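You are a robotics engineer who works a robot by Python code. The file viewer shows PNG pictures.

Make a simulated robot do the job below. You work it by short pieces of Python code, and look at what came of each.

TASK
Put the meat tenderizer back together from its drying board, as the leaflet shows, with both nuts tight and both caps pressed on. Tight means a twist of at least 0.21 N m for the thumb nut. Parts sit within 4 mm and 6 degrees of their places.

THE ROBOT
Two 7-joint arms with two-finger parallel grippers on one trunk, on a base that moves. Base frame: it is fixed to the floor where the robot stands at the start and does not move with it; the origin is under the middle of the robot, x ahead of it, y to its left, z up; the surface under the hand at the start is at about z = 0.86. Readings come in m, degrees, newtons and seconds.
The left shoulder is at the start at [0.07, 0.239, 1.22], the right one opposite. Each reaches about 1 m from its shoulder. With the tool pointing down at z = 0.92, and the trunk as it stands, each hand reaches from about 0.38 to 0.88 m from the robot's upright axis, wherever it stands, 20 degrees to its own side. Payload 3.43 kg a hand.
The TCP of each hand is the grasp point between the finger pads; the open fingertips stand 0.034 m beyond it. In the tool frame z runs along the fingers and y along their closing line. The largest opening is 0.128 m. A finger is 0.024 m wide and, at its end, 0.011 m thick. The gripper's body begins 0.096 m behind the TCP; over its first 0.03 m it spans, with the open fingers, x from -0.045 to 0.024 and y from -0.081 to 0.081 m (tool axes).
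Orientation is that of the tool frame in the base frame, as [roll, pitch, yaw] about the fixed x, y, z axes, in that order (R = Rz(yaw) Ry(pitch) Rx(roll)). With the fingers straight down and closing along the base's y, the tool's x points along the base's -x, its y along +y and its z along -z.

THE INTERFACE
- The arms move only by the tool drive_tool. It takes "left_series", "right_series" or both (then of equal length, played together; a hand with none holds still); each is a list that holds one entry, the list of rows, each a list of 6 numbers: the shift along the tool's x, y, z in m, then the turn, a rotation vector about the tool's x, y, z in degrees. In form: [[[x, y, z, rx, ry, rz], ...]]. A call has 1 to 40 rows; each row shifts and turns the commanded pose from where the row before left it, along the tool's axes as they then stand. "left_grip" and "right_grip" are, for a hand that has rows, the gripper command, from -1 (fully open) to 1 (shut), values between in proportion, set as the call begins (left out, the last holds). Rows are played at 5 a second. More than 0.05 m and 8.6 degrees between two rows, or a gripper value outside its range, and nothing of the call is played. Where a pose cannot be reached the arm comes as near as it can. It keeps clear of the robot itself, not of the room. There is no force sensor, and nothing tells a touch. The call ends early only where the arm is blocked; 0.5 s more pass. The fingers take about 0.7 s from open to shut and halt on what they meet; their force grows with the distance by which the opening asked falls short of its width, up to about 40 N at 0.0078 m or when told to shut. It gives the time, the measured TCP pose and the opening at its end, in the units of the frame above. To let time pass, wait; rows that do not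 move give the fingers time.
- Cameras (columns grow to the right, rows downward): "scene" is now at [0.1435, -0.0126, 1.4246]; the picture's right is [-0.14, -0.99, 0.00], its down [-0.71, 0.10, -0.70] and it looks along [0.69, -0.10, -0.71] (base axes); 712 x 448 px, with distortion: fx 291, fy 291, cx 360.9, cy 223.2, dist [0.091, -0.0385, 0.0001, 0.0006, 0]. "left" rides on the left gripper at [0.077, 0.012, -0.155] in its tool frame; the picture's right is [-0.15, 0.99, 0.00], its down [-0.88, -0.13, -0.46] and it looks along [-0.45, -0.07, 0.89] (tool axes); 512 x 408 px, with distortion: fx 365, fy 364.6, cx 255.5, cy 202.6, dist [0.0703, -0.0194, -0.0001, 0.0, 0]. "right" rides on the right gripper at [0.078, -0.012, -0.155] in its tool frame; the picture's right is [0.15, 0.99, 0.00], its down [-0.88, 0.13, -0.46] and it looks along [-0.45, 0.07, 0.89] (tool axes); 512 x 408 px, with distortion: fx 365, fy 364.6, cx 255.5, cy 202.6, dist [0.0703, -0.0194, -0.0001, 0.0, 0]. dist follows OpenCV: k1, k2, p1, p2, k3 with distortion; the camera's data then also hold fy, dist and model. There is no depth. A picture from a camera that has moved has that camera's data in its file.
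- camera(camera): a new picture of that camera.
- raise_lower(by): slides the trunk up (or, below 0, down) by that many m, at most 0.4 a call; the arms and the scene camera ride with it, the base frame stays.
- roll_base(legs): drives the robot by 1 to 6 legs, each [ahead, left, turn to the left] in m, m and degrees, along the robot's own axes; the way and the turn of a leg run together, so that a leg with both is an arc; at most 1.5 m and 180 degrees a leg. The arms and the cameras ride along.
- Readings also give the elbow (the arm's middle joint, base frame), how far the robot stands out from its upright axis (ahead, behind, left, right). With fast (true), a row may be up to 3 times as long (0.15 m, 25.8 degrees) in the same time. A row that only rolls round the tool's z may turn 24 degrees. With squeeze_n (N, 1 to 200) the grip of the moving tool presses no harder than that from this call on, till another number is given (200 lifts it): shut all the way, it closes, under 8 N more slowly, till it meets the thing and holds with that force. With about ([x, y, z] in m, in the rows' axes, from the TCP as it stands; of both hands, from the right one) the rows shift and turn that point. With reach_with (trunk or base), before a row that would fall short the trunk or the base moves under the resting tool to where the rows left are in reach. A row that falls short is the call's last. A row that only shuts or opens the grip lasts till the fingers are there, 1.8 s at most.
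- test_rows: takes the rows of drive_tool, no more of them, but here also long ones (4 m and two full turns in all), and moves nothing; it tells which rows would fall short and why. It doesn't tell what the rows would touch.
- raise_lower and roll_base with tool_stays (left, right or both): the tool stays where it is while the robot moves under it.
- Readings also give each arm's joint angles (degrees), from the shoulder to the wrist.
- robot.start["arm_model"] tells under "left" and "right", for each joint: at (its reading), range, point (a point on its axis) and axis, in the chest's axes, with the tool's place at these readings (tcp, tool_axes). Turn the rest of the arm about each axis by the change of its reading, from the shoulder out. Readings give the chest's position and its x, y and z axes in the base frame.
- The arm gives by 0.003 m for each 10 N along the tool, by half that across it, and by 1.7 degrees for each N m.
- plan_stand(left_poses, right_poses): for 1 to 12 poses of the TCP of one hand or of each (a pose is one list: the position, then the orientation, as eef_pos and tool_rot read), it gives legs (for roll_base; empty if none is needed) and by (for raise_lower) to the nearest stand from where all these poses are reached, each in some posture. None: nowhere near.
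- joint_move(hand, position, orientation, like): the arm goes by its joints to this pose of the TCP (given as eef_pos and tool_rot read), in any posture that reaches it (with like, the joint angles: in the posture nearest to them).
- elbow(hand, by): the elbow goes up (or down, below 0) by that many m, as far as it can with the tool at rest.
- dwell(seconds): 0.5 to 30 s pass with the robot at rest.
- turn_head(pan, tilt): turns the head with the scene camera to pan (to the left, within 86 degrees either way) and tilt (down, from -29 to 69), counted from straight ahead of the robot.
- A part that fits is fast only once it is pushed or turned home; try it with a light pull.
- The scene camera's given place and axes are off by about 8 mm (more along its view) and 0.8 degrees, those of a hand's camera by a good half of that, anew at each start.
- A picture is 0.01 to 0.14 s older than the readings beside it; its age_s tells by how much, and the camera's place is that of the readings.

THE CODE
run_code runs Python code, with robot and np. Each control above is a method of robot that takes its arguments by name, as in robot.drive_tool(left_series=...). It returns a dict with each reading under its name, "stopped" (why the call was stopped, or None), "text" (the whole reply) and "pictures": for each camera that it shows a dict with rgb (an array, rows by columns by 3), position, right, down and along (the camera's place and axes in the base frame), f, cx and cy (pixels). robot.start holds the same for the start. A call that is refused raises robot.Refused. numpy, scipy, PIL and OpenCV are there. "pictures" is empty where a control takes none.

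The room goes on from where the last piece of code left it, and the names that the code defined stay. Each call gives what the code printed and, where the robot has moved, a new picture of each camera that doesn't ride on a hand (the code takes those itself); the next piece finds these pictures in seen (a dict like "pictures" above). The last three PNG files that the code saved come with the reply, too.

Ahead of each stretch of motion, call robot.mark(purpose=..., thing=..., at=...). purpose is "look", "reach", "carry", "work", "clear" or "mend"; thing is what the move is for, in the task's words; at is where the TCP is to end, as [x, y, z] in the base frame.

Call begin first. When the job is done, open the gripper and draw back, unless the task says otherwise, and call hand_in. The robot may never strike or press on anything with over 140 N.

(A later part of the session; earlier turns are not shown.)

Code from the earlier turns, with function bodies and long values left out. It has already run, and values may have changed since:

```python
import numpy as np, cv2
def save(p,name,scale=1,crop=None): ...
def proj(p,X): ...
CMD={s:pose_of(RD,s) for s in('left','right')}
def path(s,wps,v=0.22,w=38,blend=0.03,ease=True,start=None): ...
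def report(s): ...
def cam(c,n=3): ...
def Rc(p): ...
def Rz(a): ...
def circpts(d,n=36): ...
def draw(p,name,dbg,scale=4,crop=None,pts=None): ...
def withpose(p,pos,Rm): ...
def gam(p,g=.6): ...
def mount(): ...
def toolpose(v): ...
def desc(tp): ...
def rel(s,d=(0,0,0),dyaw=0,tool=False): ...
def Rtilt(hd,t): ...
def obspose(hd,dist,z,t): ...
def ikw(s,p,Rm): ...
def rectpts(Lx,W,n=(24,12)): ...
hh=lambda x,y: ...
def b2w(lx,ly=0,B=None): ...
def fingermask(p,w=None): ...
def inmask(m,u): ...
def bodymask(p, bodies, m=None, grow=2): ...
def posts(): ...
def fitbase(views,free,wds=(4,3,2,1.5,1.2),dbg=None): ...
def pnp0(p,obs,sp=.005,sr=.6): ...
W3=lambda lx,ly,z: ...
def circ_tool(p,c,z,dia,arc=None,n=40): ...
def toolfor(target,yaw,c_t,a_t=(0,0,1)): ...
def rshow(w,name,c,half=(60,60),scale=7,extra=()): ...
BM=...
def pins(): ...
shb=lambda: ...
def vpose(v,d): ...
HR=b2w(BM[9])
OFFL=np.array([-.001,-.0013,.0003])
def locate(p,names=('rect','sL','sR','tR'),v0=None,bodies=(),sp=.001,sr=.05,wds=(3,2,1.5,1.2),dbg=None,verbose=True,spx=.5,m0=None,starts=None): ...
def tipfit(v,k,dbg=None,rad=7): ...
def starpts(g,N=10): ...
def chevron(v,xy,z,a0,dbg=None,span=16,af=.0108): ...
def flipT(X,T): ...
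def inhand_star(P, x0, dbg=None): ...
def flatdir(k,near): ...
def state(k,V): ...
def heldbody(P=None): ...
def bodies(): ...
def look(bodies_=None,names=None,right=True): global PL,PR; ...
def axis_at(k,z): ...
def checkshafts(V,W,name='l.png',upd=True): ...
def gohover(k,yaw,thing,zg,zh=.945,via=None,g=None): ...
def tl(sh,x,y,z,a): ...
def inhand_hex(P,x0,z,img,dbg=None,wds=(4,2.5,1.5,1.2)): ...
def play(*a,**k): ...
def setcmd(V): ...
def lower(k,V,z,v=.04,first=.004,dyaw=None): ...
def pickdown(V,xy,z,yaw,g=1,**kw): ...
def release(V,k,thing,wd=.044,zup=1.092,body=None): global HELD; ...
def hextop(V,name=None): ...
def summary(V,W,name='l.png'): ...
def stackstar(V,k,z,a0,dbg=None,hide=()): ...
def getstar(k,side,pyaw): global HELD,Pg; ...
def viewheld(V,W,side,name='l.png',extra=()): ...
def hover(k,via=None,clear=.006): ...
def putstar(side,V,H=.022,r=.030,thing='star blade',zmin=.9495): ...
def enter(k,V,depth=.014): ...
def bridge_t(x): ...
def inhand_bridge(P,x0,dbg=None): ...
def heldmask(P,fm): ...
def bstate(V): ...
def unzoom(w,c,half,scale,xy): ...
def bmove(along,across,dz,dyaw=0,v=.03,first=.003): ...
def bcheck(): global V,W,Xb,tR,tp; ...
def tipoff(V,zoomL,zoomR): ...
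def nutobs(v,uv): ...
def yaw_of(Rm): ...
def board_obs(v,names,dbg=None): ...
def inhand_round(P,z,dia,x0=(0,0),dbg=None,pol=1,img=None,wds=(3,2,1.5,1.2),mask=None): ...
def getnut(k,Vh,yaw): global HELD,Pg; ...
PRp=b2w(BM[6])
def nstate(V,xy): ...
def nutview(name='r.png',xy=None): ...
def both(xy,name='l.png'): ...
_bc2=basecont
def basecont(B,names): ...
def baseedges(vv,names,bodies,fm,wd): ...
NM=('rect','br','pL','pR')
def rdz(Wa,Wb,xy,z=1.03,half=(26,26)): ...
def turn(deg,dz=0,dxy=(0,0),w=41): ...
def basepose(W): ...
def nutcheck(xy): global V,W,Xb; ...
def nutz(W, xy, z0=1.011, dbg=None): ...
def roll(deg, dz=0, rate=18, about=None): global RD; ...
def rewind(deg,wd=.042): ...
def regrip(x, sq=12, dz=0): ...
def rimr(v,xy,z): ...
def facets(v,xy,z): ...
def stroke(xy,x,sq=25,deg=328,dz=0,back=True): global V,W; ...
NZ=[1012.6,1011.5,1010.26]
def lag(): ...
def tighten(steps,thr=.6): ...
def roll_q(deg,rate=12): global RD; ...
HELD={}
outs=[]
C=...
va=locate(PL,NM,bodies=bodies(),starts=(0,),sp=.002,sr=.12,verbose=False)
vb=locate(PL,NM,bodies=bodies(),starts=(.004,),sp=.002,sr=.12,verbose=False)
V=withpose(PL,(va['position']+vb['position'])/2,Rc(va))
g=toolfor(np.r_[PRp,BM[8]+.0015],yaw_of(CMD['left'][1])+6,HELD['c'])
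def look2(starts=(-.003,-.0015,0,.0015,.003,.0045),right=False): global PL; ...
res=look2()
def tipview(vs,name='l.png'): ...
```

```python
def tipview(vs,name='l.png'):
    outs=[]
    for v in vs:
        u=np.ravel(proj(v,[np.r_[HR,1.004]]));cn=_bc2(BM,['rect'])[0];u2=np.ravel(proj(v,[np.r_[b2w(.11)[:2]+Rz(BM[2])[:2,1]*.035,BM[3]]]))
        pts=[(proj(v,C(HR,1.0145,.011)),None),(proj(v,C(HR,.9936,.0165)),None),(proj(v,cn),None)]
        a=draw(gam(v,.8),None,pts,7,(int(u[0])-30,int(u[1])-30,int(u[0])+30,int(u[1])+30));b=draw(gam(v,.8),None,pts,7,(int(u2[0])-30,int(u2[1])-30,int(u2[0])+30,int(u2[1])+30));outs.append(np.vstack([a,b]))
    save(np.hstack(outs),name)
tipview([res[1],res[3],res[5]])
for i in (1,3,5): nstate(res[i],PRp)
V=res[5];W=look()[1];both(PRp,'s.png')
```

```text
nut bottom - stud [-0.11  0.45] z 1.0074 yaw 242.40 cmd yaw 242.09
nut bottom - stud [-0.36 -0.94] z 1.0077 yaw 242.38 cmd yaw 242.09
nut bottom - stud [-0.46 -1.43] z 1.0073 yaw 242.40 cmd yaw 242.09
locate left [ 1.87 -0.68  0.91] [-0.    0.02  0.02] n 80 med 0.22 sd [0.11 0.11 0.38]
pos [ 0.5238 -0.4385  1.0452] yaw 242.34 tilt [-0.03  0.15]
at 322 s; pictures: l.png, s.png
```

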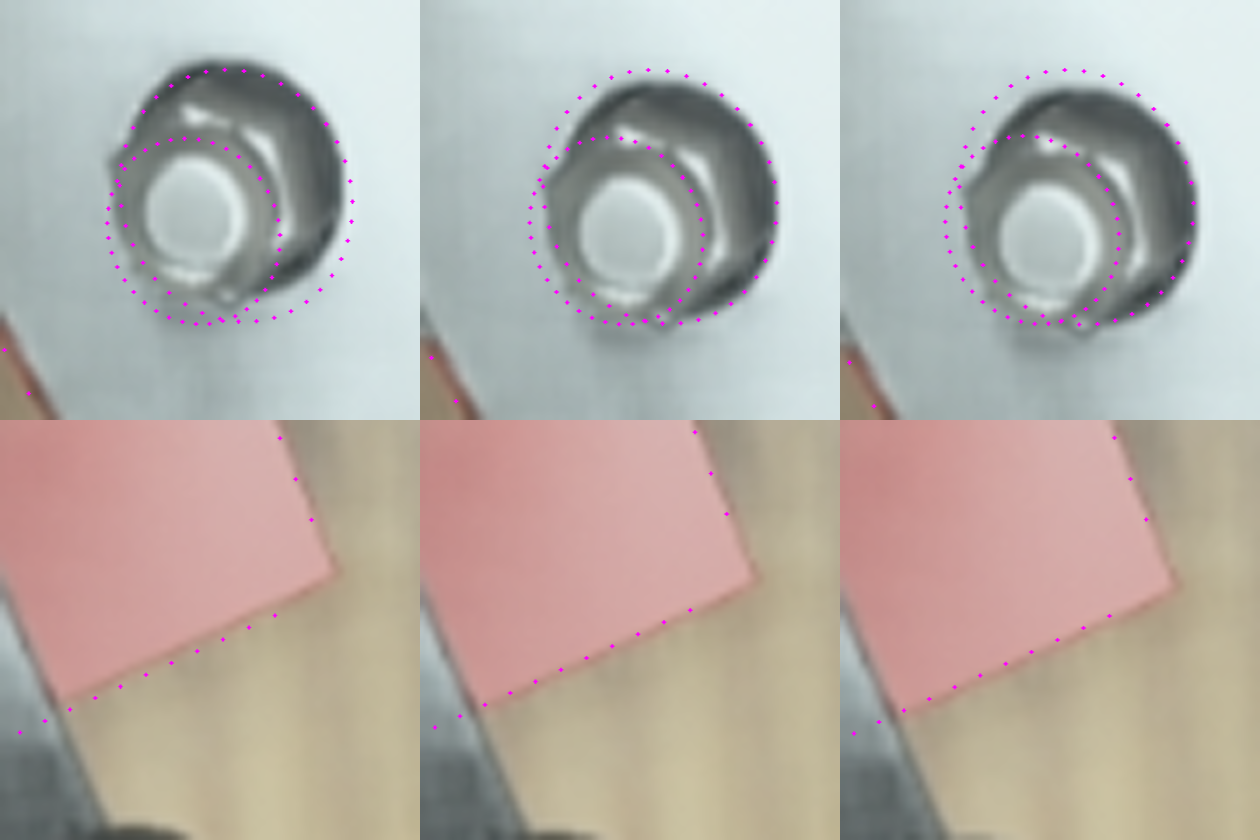

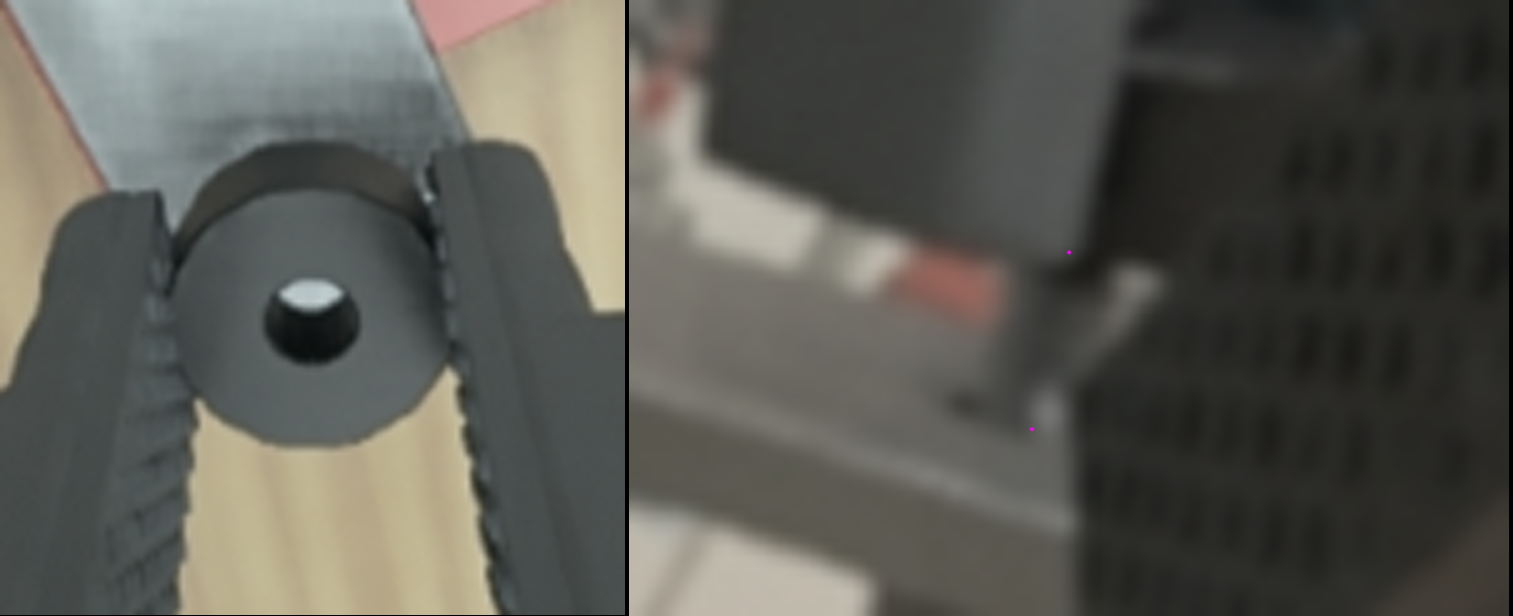

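```python
V=withpose(PL,.25*res[1]['position']+.75*res[3]['position'],Rc(res[3]));Xb=nstate(V,PRp);setcmd(V)
y=yaw_of(CMD['left'][1]);g1=toolfor(np.r_[PRp,BM[8]-.001],y,HELD['c']);g2=toolfor(np.r_[PRp,.9962],y,HELD['c'])
play(left=path('left',[g1,g2],v=[.008,.012]),quiet=True);report('left')
res=look2((-.0015,0,.0015,.003,.0045));tipview([res[0],res[2],res[4]])
V=res[2];nstate(V,PRp);W=look()[1];both(PRp,'s.png')
```

```text
nut bottom - stud [-0.33 -0.64] z 1.0076 yaw 242.38 cmd yaw 242.09
left t 323.9 pos [ 0.5235 -0.4368  1.0363] yaw 242.2 err mm [-0.5  2.   2.2] deg [ 0.03 -0.1   0.08] w 0.027 q [93.8, -4.7, -87.8, 66.8, -87.5, 93.0, 164.1] chz 1.224 stop None
-0.0015 pos [ 0.5246 -0.4387  1.0358] yaw 242.38 tilt [ 0.   -0.02] 82 0.28 42.0
0 pos [ 0.5246 -0.4387  1.0358] yaw 242.38 tilt [ 0.   -0.02] 82 0.29 41.9
0.0015 pos [ 0.5245 -0.4387  1.0358] yaw 242.37 tilt [ 0.01 -0.01] 82 0.35 35.7
0.003 pos [ 0.5243 -0.4405  1.0355] yaw 242.38 tilt [0.   0.07] 70 0.21 45.1
0.0045 pos [ 0.5238 -0.4436  1.0359] yaw 242.38 tilt [-0.04  0.02] 60 0.2 39.5
nut bottom - stud [0.55 0.09] z 0.9979 yaw 242.37 cmd yaw 242.12
locate left [ 0.57 -0.68 -0.23] [0.01 0.03 0.01] n 78 med 0.31 sd [0.12 0.11 0.38]
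pos [ 0.5243 -0.4387  1.0354] yaw 242.32 tilt [ 0.09 -0.03]
at 324 s; pictures: scene, l.png, s.png
```

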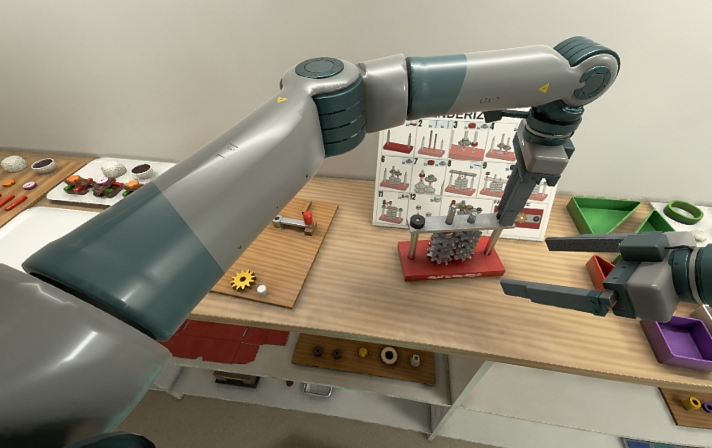

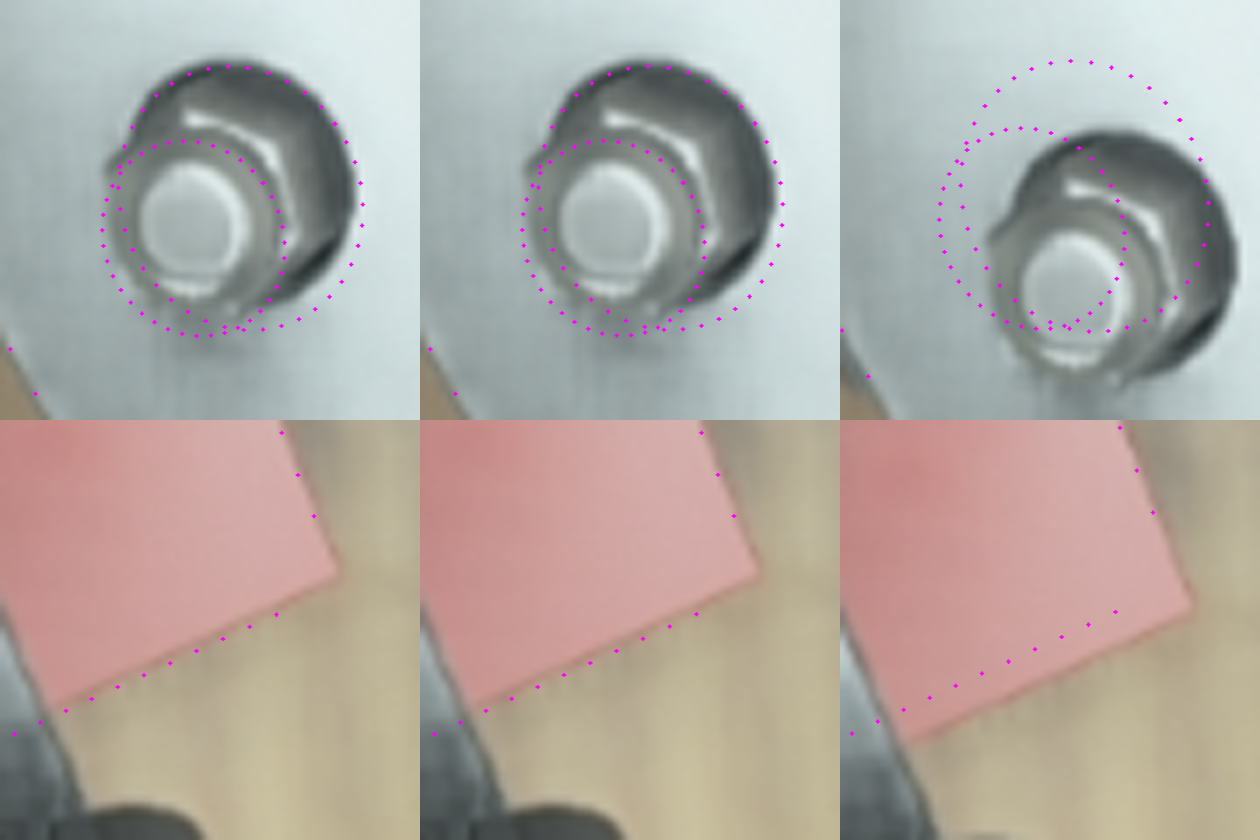

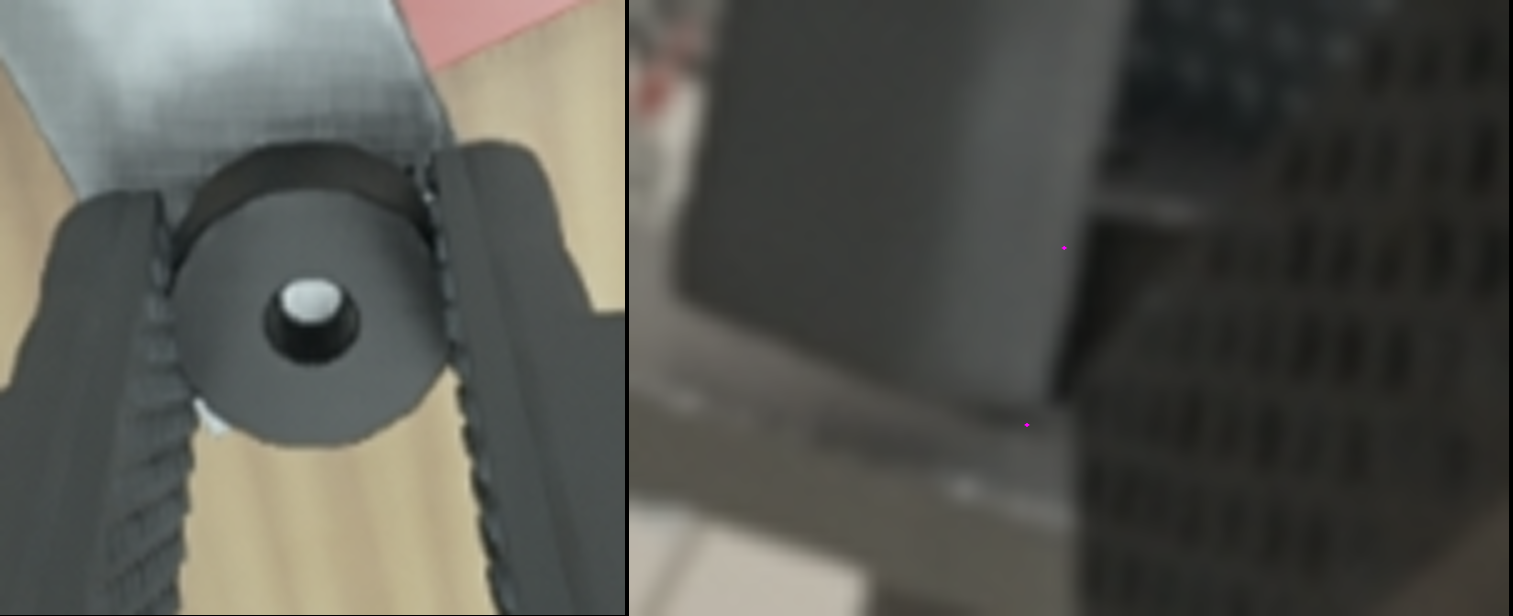

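```python
NOSYNC=True
robot.mark(purpose='work',thing='thumb nut',at=[float(PRp[0]),float(PRp[1]),1.033])
play(left=[rel('left',(0,0,-.001))],quiet=True)
roll(330,rate=16)
V,W=look();Xb=nstate(V,PRp);print('cmd z',CMD['left'][0], 'lag',lag()[1])
a=inhand_round(PL,HELD['c'][2]-.014,.0098);both(PRp,'s.png');save(draw(gam(V,.8),None,V['dbg'],2),'l.png')
```

```text
left t 329.1 pos [ 0.5236 -0.4378  1.0336] yaw -87.4 err mm [0.2 0.8 0.5] deg [-0.1  -0.17  0.48] w 0.027 q [92.9, -4.8, -86.4, 66.8, -88.9, 94.0, -165.3] chz 1.2239 stop None
locate left [ 0.74 -0.24  1.03] [-0.    0.01  0.02] n 88 med 0.2 sd [0.08 0.14 0.33]
pos [ 0.5241 -0.4384  1.0343] yaw -87.33 tilt [ 0.03 -0.07]
nut bottom - stud [0.73 0.21] z 0.9964 yaw -87.33 cmd yaw -87.88
cmd z [ 0.5234 -0.4386  1.0331] lag 0.5314203943233338
in hand round [-1.09 -0.14 10.02] res 0.06
at 329 s; pictures: scene, s.png, l.png
```

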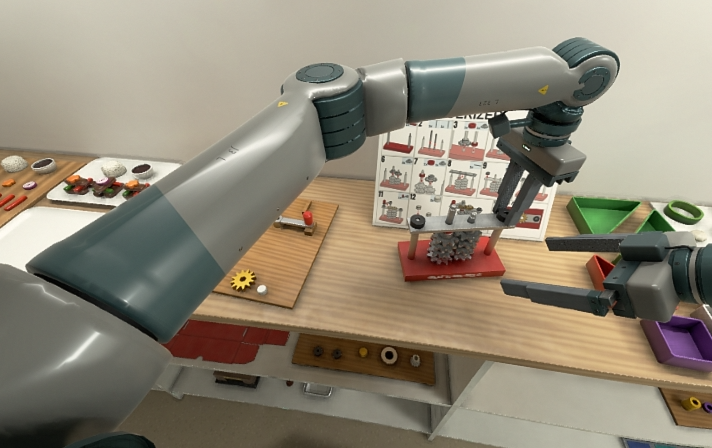

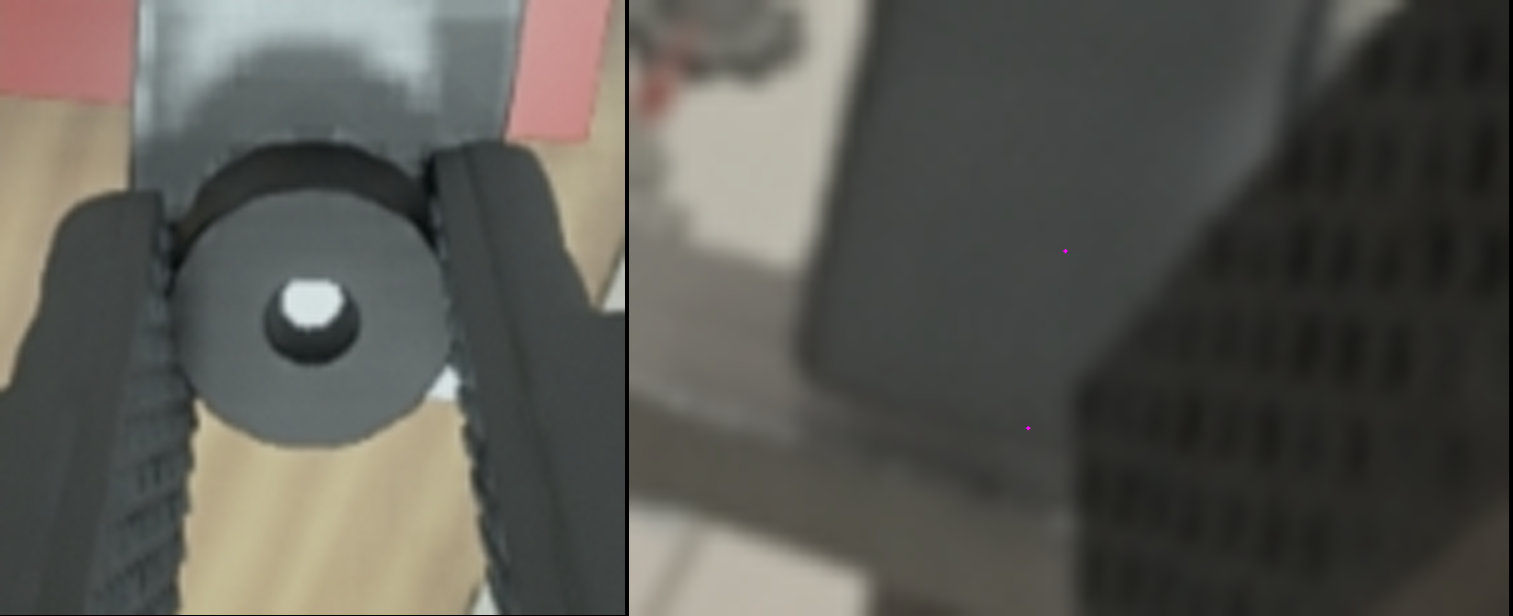

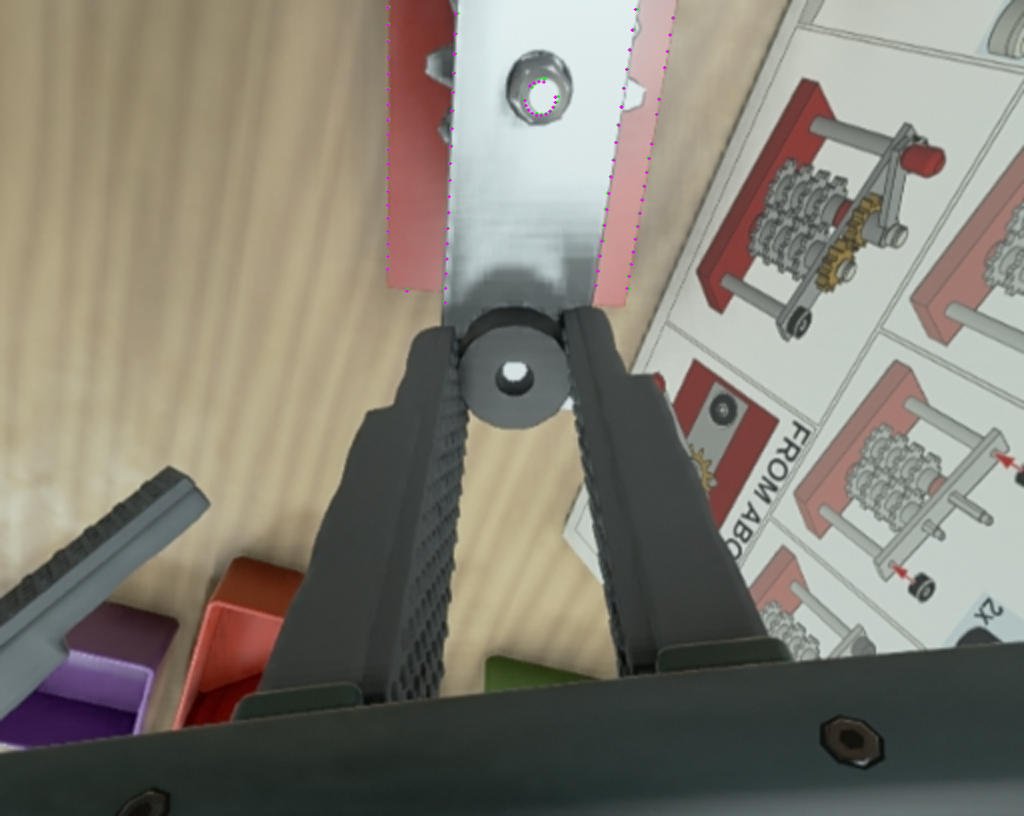

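```python
NZL=list(NZ);NZ=[1012.6,1011.45]
rewind(328);V,W=look();tp,tR=toolpose(V)
x=inhand_round(PL,tp[2]-NZ[-1]/1e3,.0098);print(tp,CMD['left'][0]);both(PRp,'s.png')
try: print(nutz(W,PRp,1.0114))
except Exception as e: print('nutz',e)
```

```text
left t 333.5 pos [ 0.5239 -0.4387  1.0328] yaw 240.5 err mm [-0.1  0.1 -0.3] deg [-0.11 -0.14  0.38] w 0.0417 q [92.9, -4.6, -87.4, 67.2, -88.6, 93.0, 162.5] chz 1.2287 stop None
locate left [1.07 0.31 0.67] [0.   0.02 0.02] n 77 med 0.33 sd [0.11 0.1  0.37]
pos [ 0.5243 -0.4381  1.0337] yaw 240.30 tilt [ 0.23 -0.01]
in hand round [-1.3   0.15 10.05] res 0.10
[ 0.5243 -0.4381  1.0337] [ 0.524  -0.4388  1.0331]
(np.float64(1011.86), 0.07)
at 333 s; pictures: scene, s.png
```

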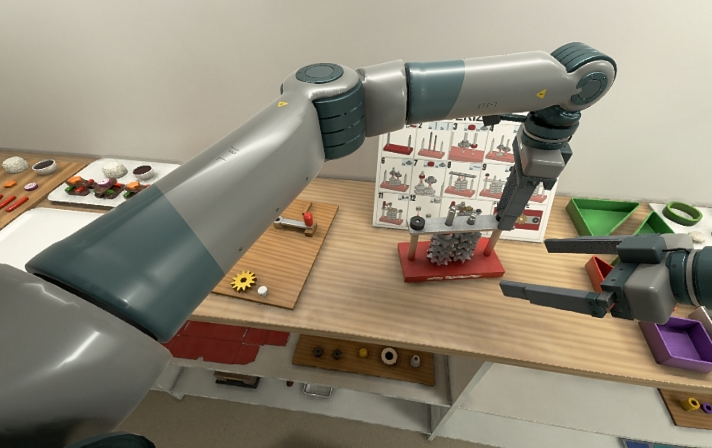

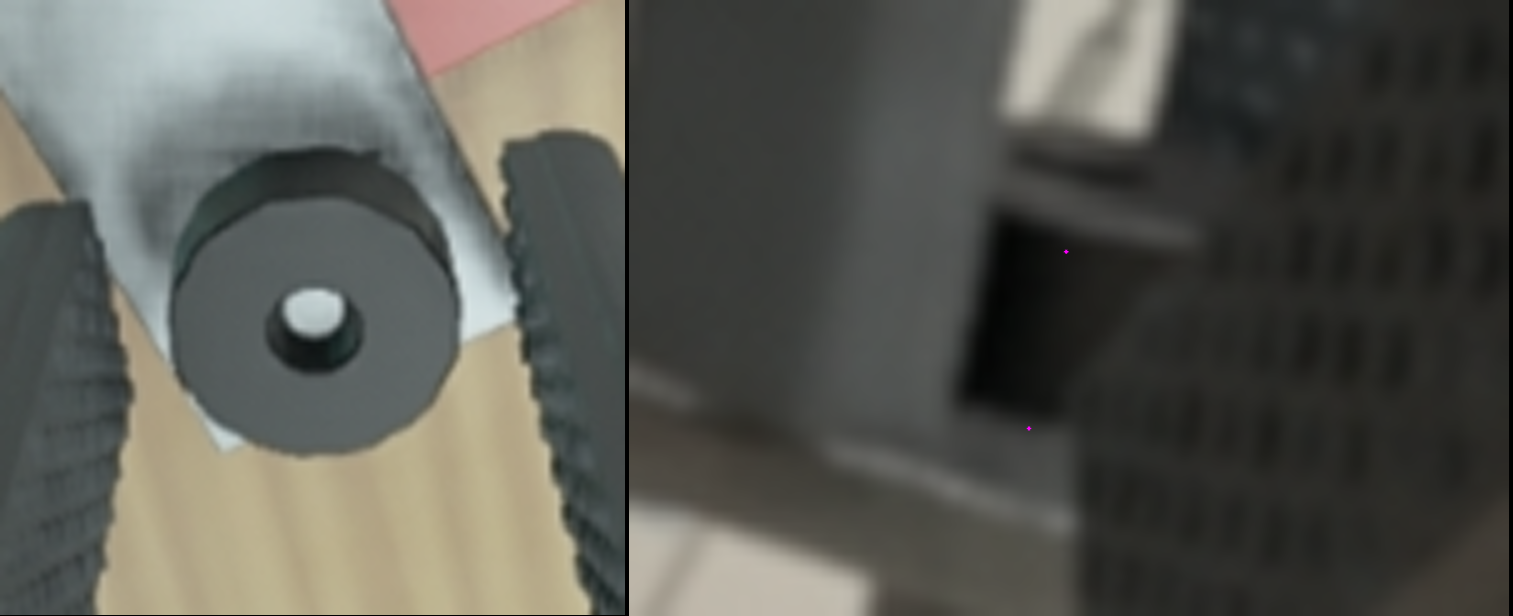

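```python
NZ[-1]=1011.86
x=stroke(PRp,x,sq=25,dz=-.001)
```

```text
left t 334.5 pos [ 0.5246 -0.438   1.032 ] yaw 240.6 err mm [ 1.1  2.  -0.1] deg [ 0.03 -0.1   0.48] w 0.0287 q [92.9, -4.9, -87.5, 66.8, -88.6, 93.1, 162.5] chz 1.2287 stop None
left t 339.5 pos [ 0.5248 -0.438   1.0306] yaw -87.4 err mm [ 1.3  2.  -0.8] deg [-0.21 -0.07  0.48] w 0.0283 q [92.4, -4.8, -86.9, 67.0, -89.2, 93.3, -165.3] chz 1.2295 stop None
locate left [ 1.72 -0.21  1.62] [-0.01  0.    0.03] n 90 med 0.29 sd [0.08 0.12 0.35]
pos [ 0.5239 -0.4386  1.031 ] yaw -87.48 tilt [ 0.16 -0.14]
nut bottom - stud [0.59 1.05] z 0.9930 yaw -87.48 cmd yaw -87.88
cmd z - actual mm 0.5 wrist lag deg 0.37 base turn deg -0.03 (array([-0.17, -0.04,  0.02]), array([ 9.3,  7.3, -7.8]))
in hand round [-0.32 -0.04  9.89] res 0.05
left t 343.9 pos [ 0.5229 -0.438   1.03  ] yaw 240.7 err mm [-0.6  2.  -1.4] deg [ 0.08 -0.02  0.58] w 0.0426 q [92.7, -4.8, -87.9, 66.9, -88.5, 92.6, 162.6] chz 1.2302 stop None
locate left [ 1.16 -0.66  0.88] [-0.    0.02  0.01] n 77 med 0.24 sd [0.12 0.1  0.35]
pos [ 0.5233 -0.4387  1.0308] yaw 240.65 tilt [0.09 0.05]
nut top [1012.6  1011.86 1010.67] tcp z 1.0308303011730238
in hand round [0.1  0.81 9.98] res 0.08
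at 344 s; pictures: scene, s.png, l.png
```

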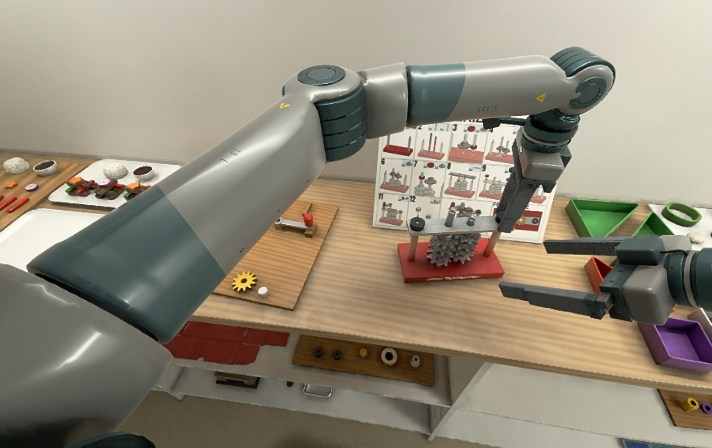

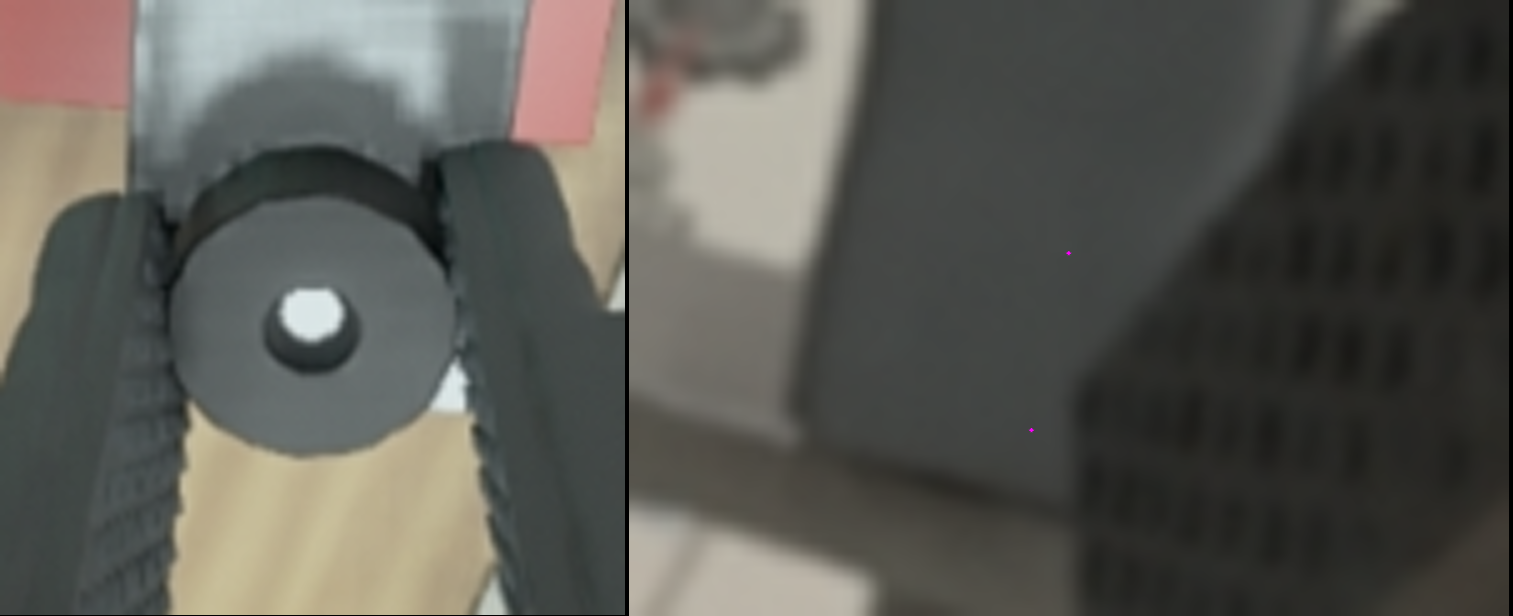

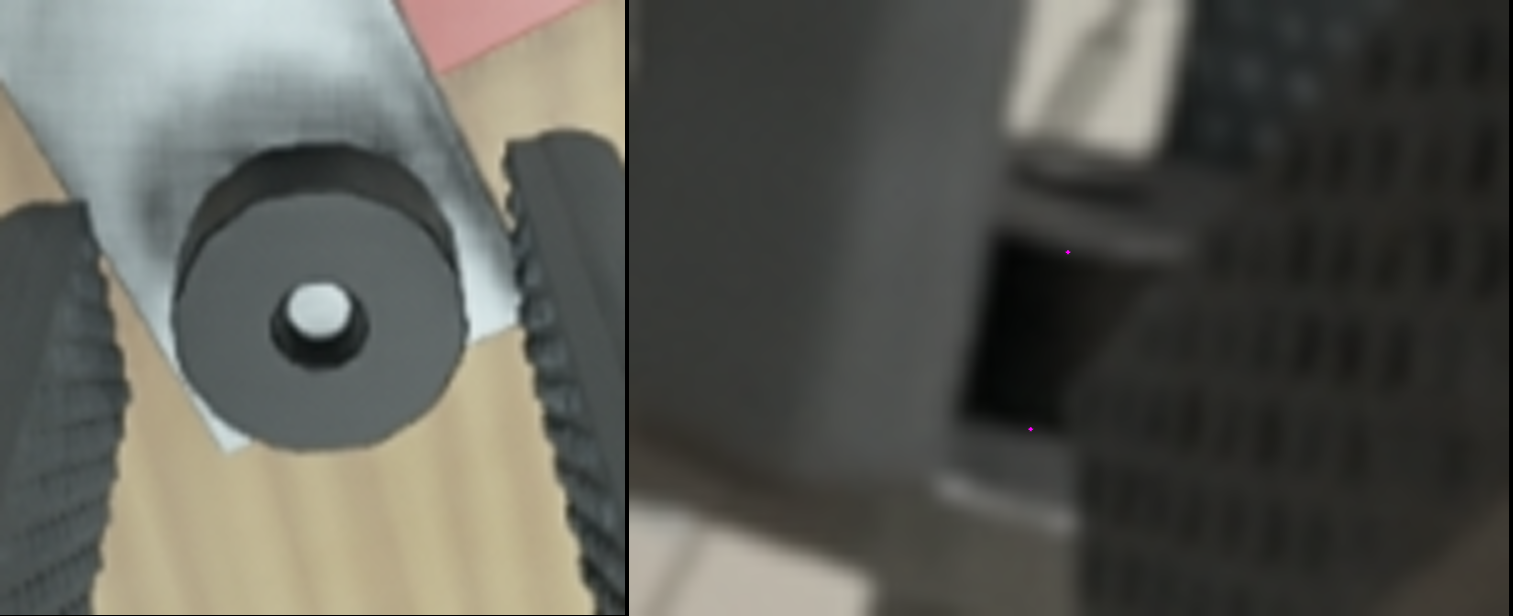

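```python
x=stroke(PRp,x*[1,.6,1],sq=25,dz=.0012)
```

```text
left t 345.1 pos [ 0.5235 -0.4392  1.0323] yaw 240.7 err mm [-0.5  1.  -0.3] deg [-0.18  0.13  0.58] w 0.0286 q [92.8, -4.7, -87.8, 66.9, -88.4, 92.6, 162.6] chz 1.2302 stop None
left t 350.0 pos [ 0.5241 -0.4383  1.0314] yaw -87.7 err mm [ 0.1  1.9 -0.5] deg [-0.31 -0.08  0.18] w 0.0286 q [92.3, -4.7, -87.1, 67.0, -89.2, 92.9, -165.8] chz 1.2302 stop None
locate left [ 1.23 -0.63  1.33] [0.   0.02 0.02] n 90 med 0.23 sd [0.08 0.12 0.32]
pos [ 0.5242 -0.4393  1.0313] yaw -87.78 tilt [ 0.  -0.2]
nut bottom - stud [0.75 0.34] z 0.9934 yaw -87.78 cmd yaw -87.88
cmd z - actual mm 0.6 wrist lag deg 0.09 base turn deg -0.02 (array([-0.19, -0.02, -0.01]), array([ 9.3,  7.5, -7.6]))
in hand round [ 0.52 -0.05  9.97] res 0.07
left t 354.6 pos [ 0.524  -0.4389  1.0312] yaw 240.8 err mm [ 0.   1.3 -0.7] deg [-0.01  0.03  0.68] w 0.0416 q [91.9, -4.9, -87.1, 66.6, -89.5, 93.1, 162.6] chz 1.2348 stop None
locate left [ 1.07 -0.37  0.19] [0.01 0.02 0.01] n 76 med 0.3 sd [0.12 0.11 0.38]
pos [ 0.524  -0.4393  1.031 ] yaw 240.81 tilt [ 0.05 -0.01]
nut top [1012.6  1011.86 1010.67 1009.56] tcp z 1.0310411502207881
in hand round [ 0.29 -0.09  9.99] res 0.09
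at 355 s; pictures: scene, s.png, l.png
```

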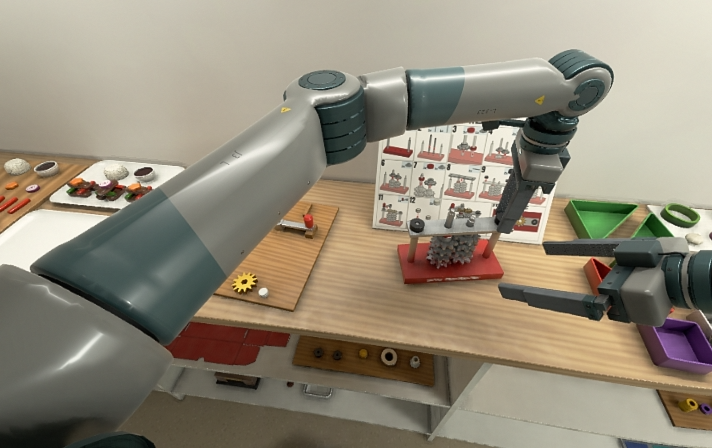

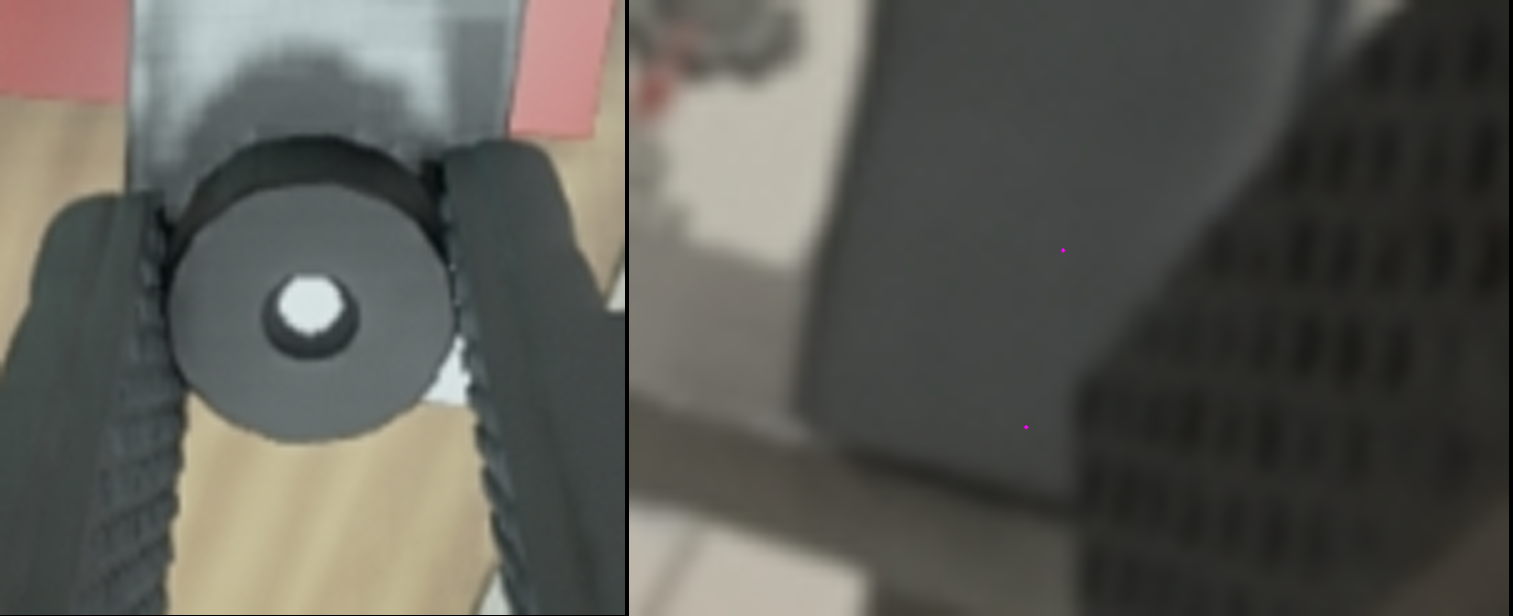

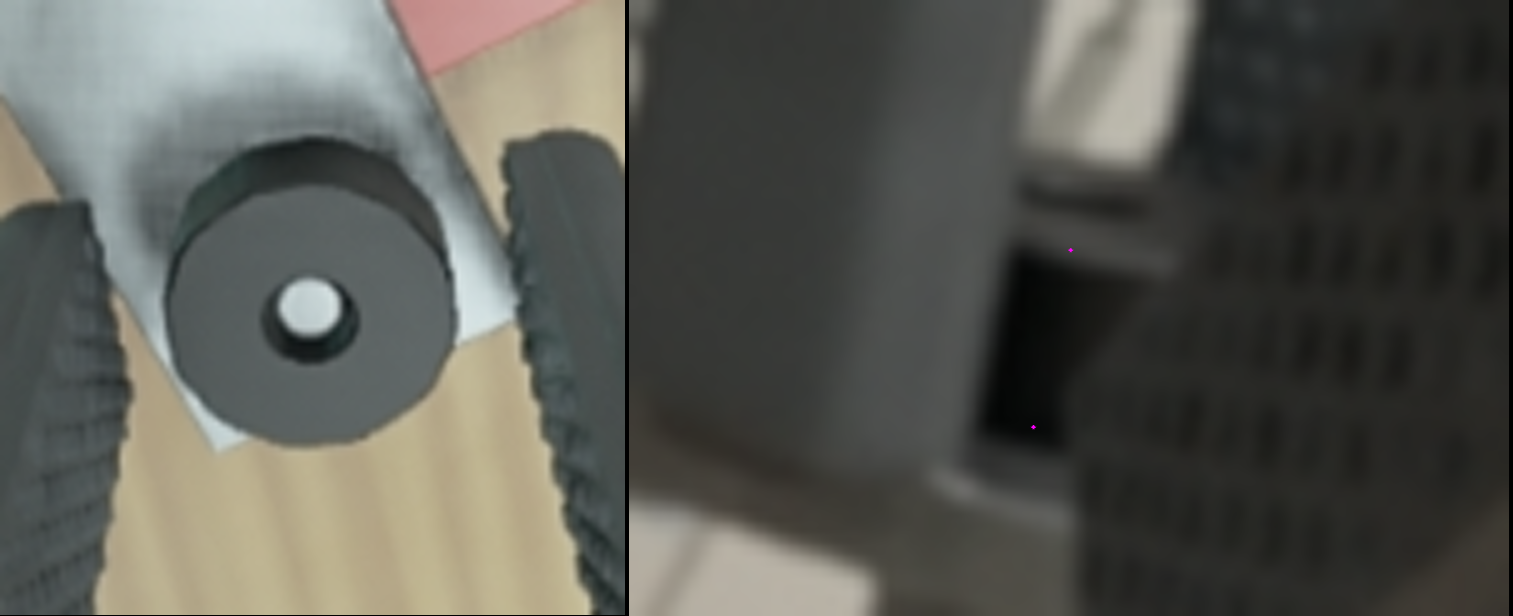

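```python
x=stroke(PRp,x*[.5,.5,1],sq=25,dz=.0007)
```

```text
left t 356.1 pos [ 0.5236 -0.4374  1.0316] yaw 240.6 err mm [-0.4  2.6 -1. ] deg [-0.01  0.03  0.48] w 0.0274 q [92.0, -4.9, -87.1, 66.7, -89.6, 93.2, 162.4] chz 1.2348 stop None
left t 360.9 pos [ 0.5245 -0.4384  1.0308] yaw -87.2 err mm [ 0.5  1.6 -1.1] deg [0.09 0.04 0.68] w 0.0273 q [92.0, -4.9, -87.4, 66.6, -89.3, 93.0, -165.3] chz 1.2347 stop None
locate left [1.38 0.44 1.33] [0.   0.01 0.02] n 89 med 0.23 sd [0.08 0.12 0.34]
pos [ 0.5241 -0.4388  1.0311] yaw -87.18 tilt [-0.03  0.1 ]
nut bottom - stud [0.67 1.06] z 0.9932 yaw -87.18 cmd yaw -87.88
cmd z - actual mm 0.8 wrist lag deg 0.69 base turn deg -0.02 (array([-0.17, -0.03, -0.01]), array([ 9.3,  7.4, -7.8]))
in hand round [-0.27 -0.08  9.99] res 0.08
left t 365.4 pos [ 0.5241 -0.4391  1.0317] yaw 240.8 err mm [ 0.1  0.9 -0.2] deg [0.13 0.07 0.68] w 0.0416 q [91.5, -4.9, -86.0, 66.6, -90.3, 93.9, 162.6] chz 1.2331 stop None
locate left [ 1.19 -0.35  1.31] [0.   0.01 0.02] n 77 med 0.35 sd [0.11 0.11 0.36]
pos [ 0.5243 -0.4393  1.0323] yaw 240.84 tilt [-0.1   0.04]
nut top [1012.6  1011.86 1010.67 1009.56 1008.28] tcp z 1.032347717808972
in hand round [ 0.04 -0.31  9.93] res 0.07
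at 365 s; pictures: scene, s.png, l.png
```

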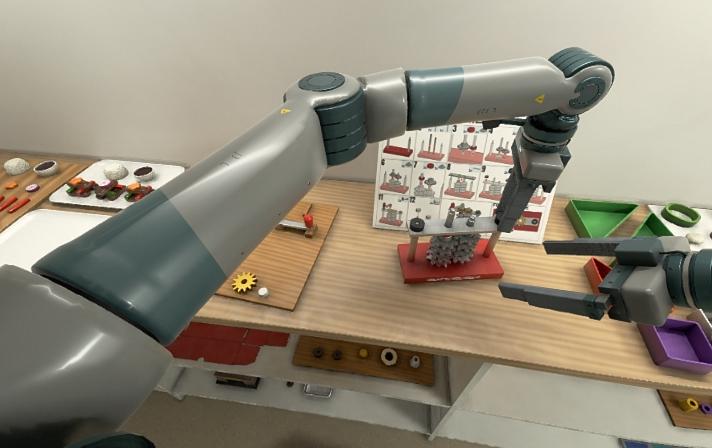

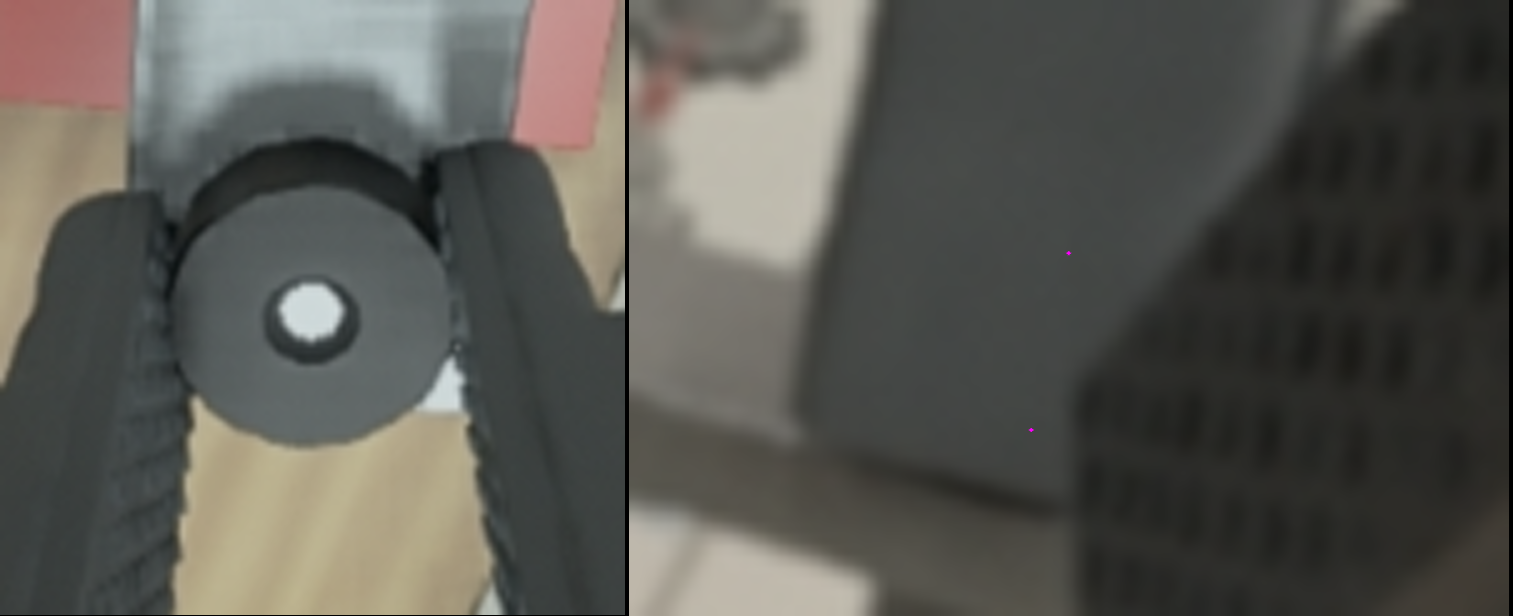

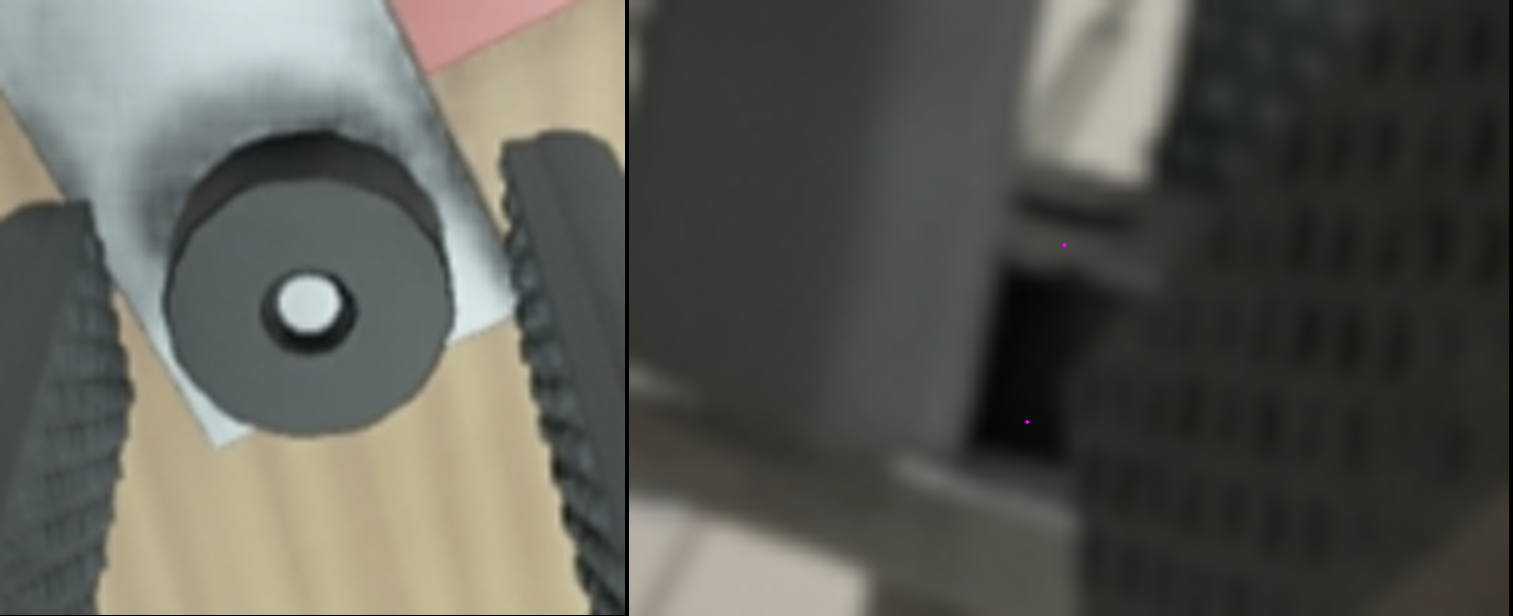

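```python
regrip(x*[.5,.5,1],200,dz=0);P0,l0=lag();print('lag0',l0)
Ps=tighten([100,30,15,12,10,8,8,8,8,8],thr=1.15)
nutcheck(PRp)
```

```text
left t 366.7 pos [ 0.524  -0.439   1.0314] yaw 240.8 err mm [ 0.1  0.9 -0.5] deg [-0.06 -0.05  0.68] w 0.0277 q [91.5, -5.0, -86.2, 66.7, -90.4, 93.9, 162.7] chz 1.2331 stop None
lag0 0.5800053119764357
turned 100 lag 0.21 w 0.0269 j7 62.5
turned 130 lag 1.04 w 0.0269 j7 33.0
turned 145 lag 0.84 w 0.0269 j7 17.8
turned 157 lag 1.16 w 0.0269 j7 6.2
locate left [ 0.64  1.36 -0.4 ] [ 0.04 -0.    0.01] n 89 med 0.25 sd [0.12 0.14 0.29]
pos [ 0.5239 -0.4373  1.031 ] yaw 84.28 tilt [-0.01  0.08]
nut bottom - stud [0.5  2.55] z 0.9930 yaw 84.28 cmd yaw 83.12
cmd z - actual mm 1.0 wrist lag deg 1.16 base turn deg -0.01 (array([-0.16, -0.03,  0.01]), array([ 9.4,  7.2, -7.9]))
at 372 s; pictures: scene, l.png
```

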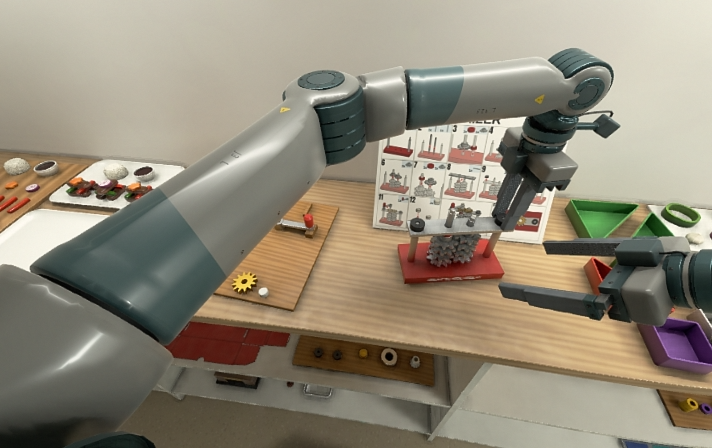

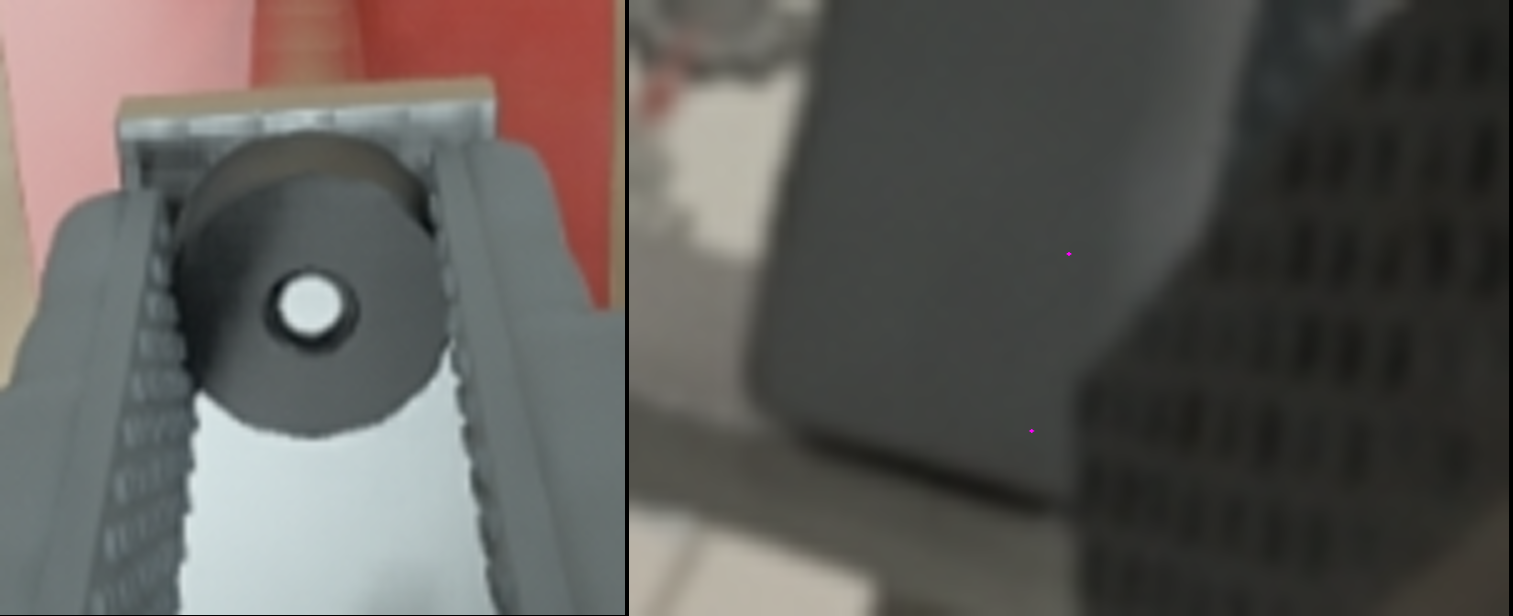

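```python
Ps+=tighten([9,8,7],thr=1.55)
nutcheck(PRp)
save(np.hstack([draw(gam(p,.7),None,[],5,(222,145,294,217)) for p in [P0]+Ps[-4:]]),'s.png')
```

```text
turned 9 lag 1.31 w 0.0269 j7 -2.7
turned 17 lag 1.42 w 0.0269 j7 -10.7
turned 24 lag 1.28 w 0.0269 j7 -17.8
locate left [ 0.61 -0.41  2.67] [ 0.01  0.04 -0.01] n 69 med 0.12 sd [0.15 0.15 0.44]
pos [ 0.5236 -0.4395  1.0328] yaw 60.38 tilt [-0.06 -0.01]
nut bottom - stud [0.16 0.22] z 0.9949 yaw 60.38 cmd yaw 59.12
cmd z - actual mm -0.9 wrist lag deg 1.28 base turn deg 0.01 (array([-0.17, -0.02,  0.01]), array([ 9.5,  7.3, -7.8]))
at 374 s; pictures: scene, l.png, s.png
```

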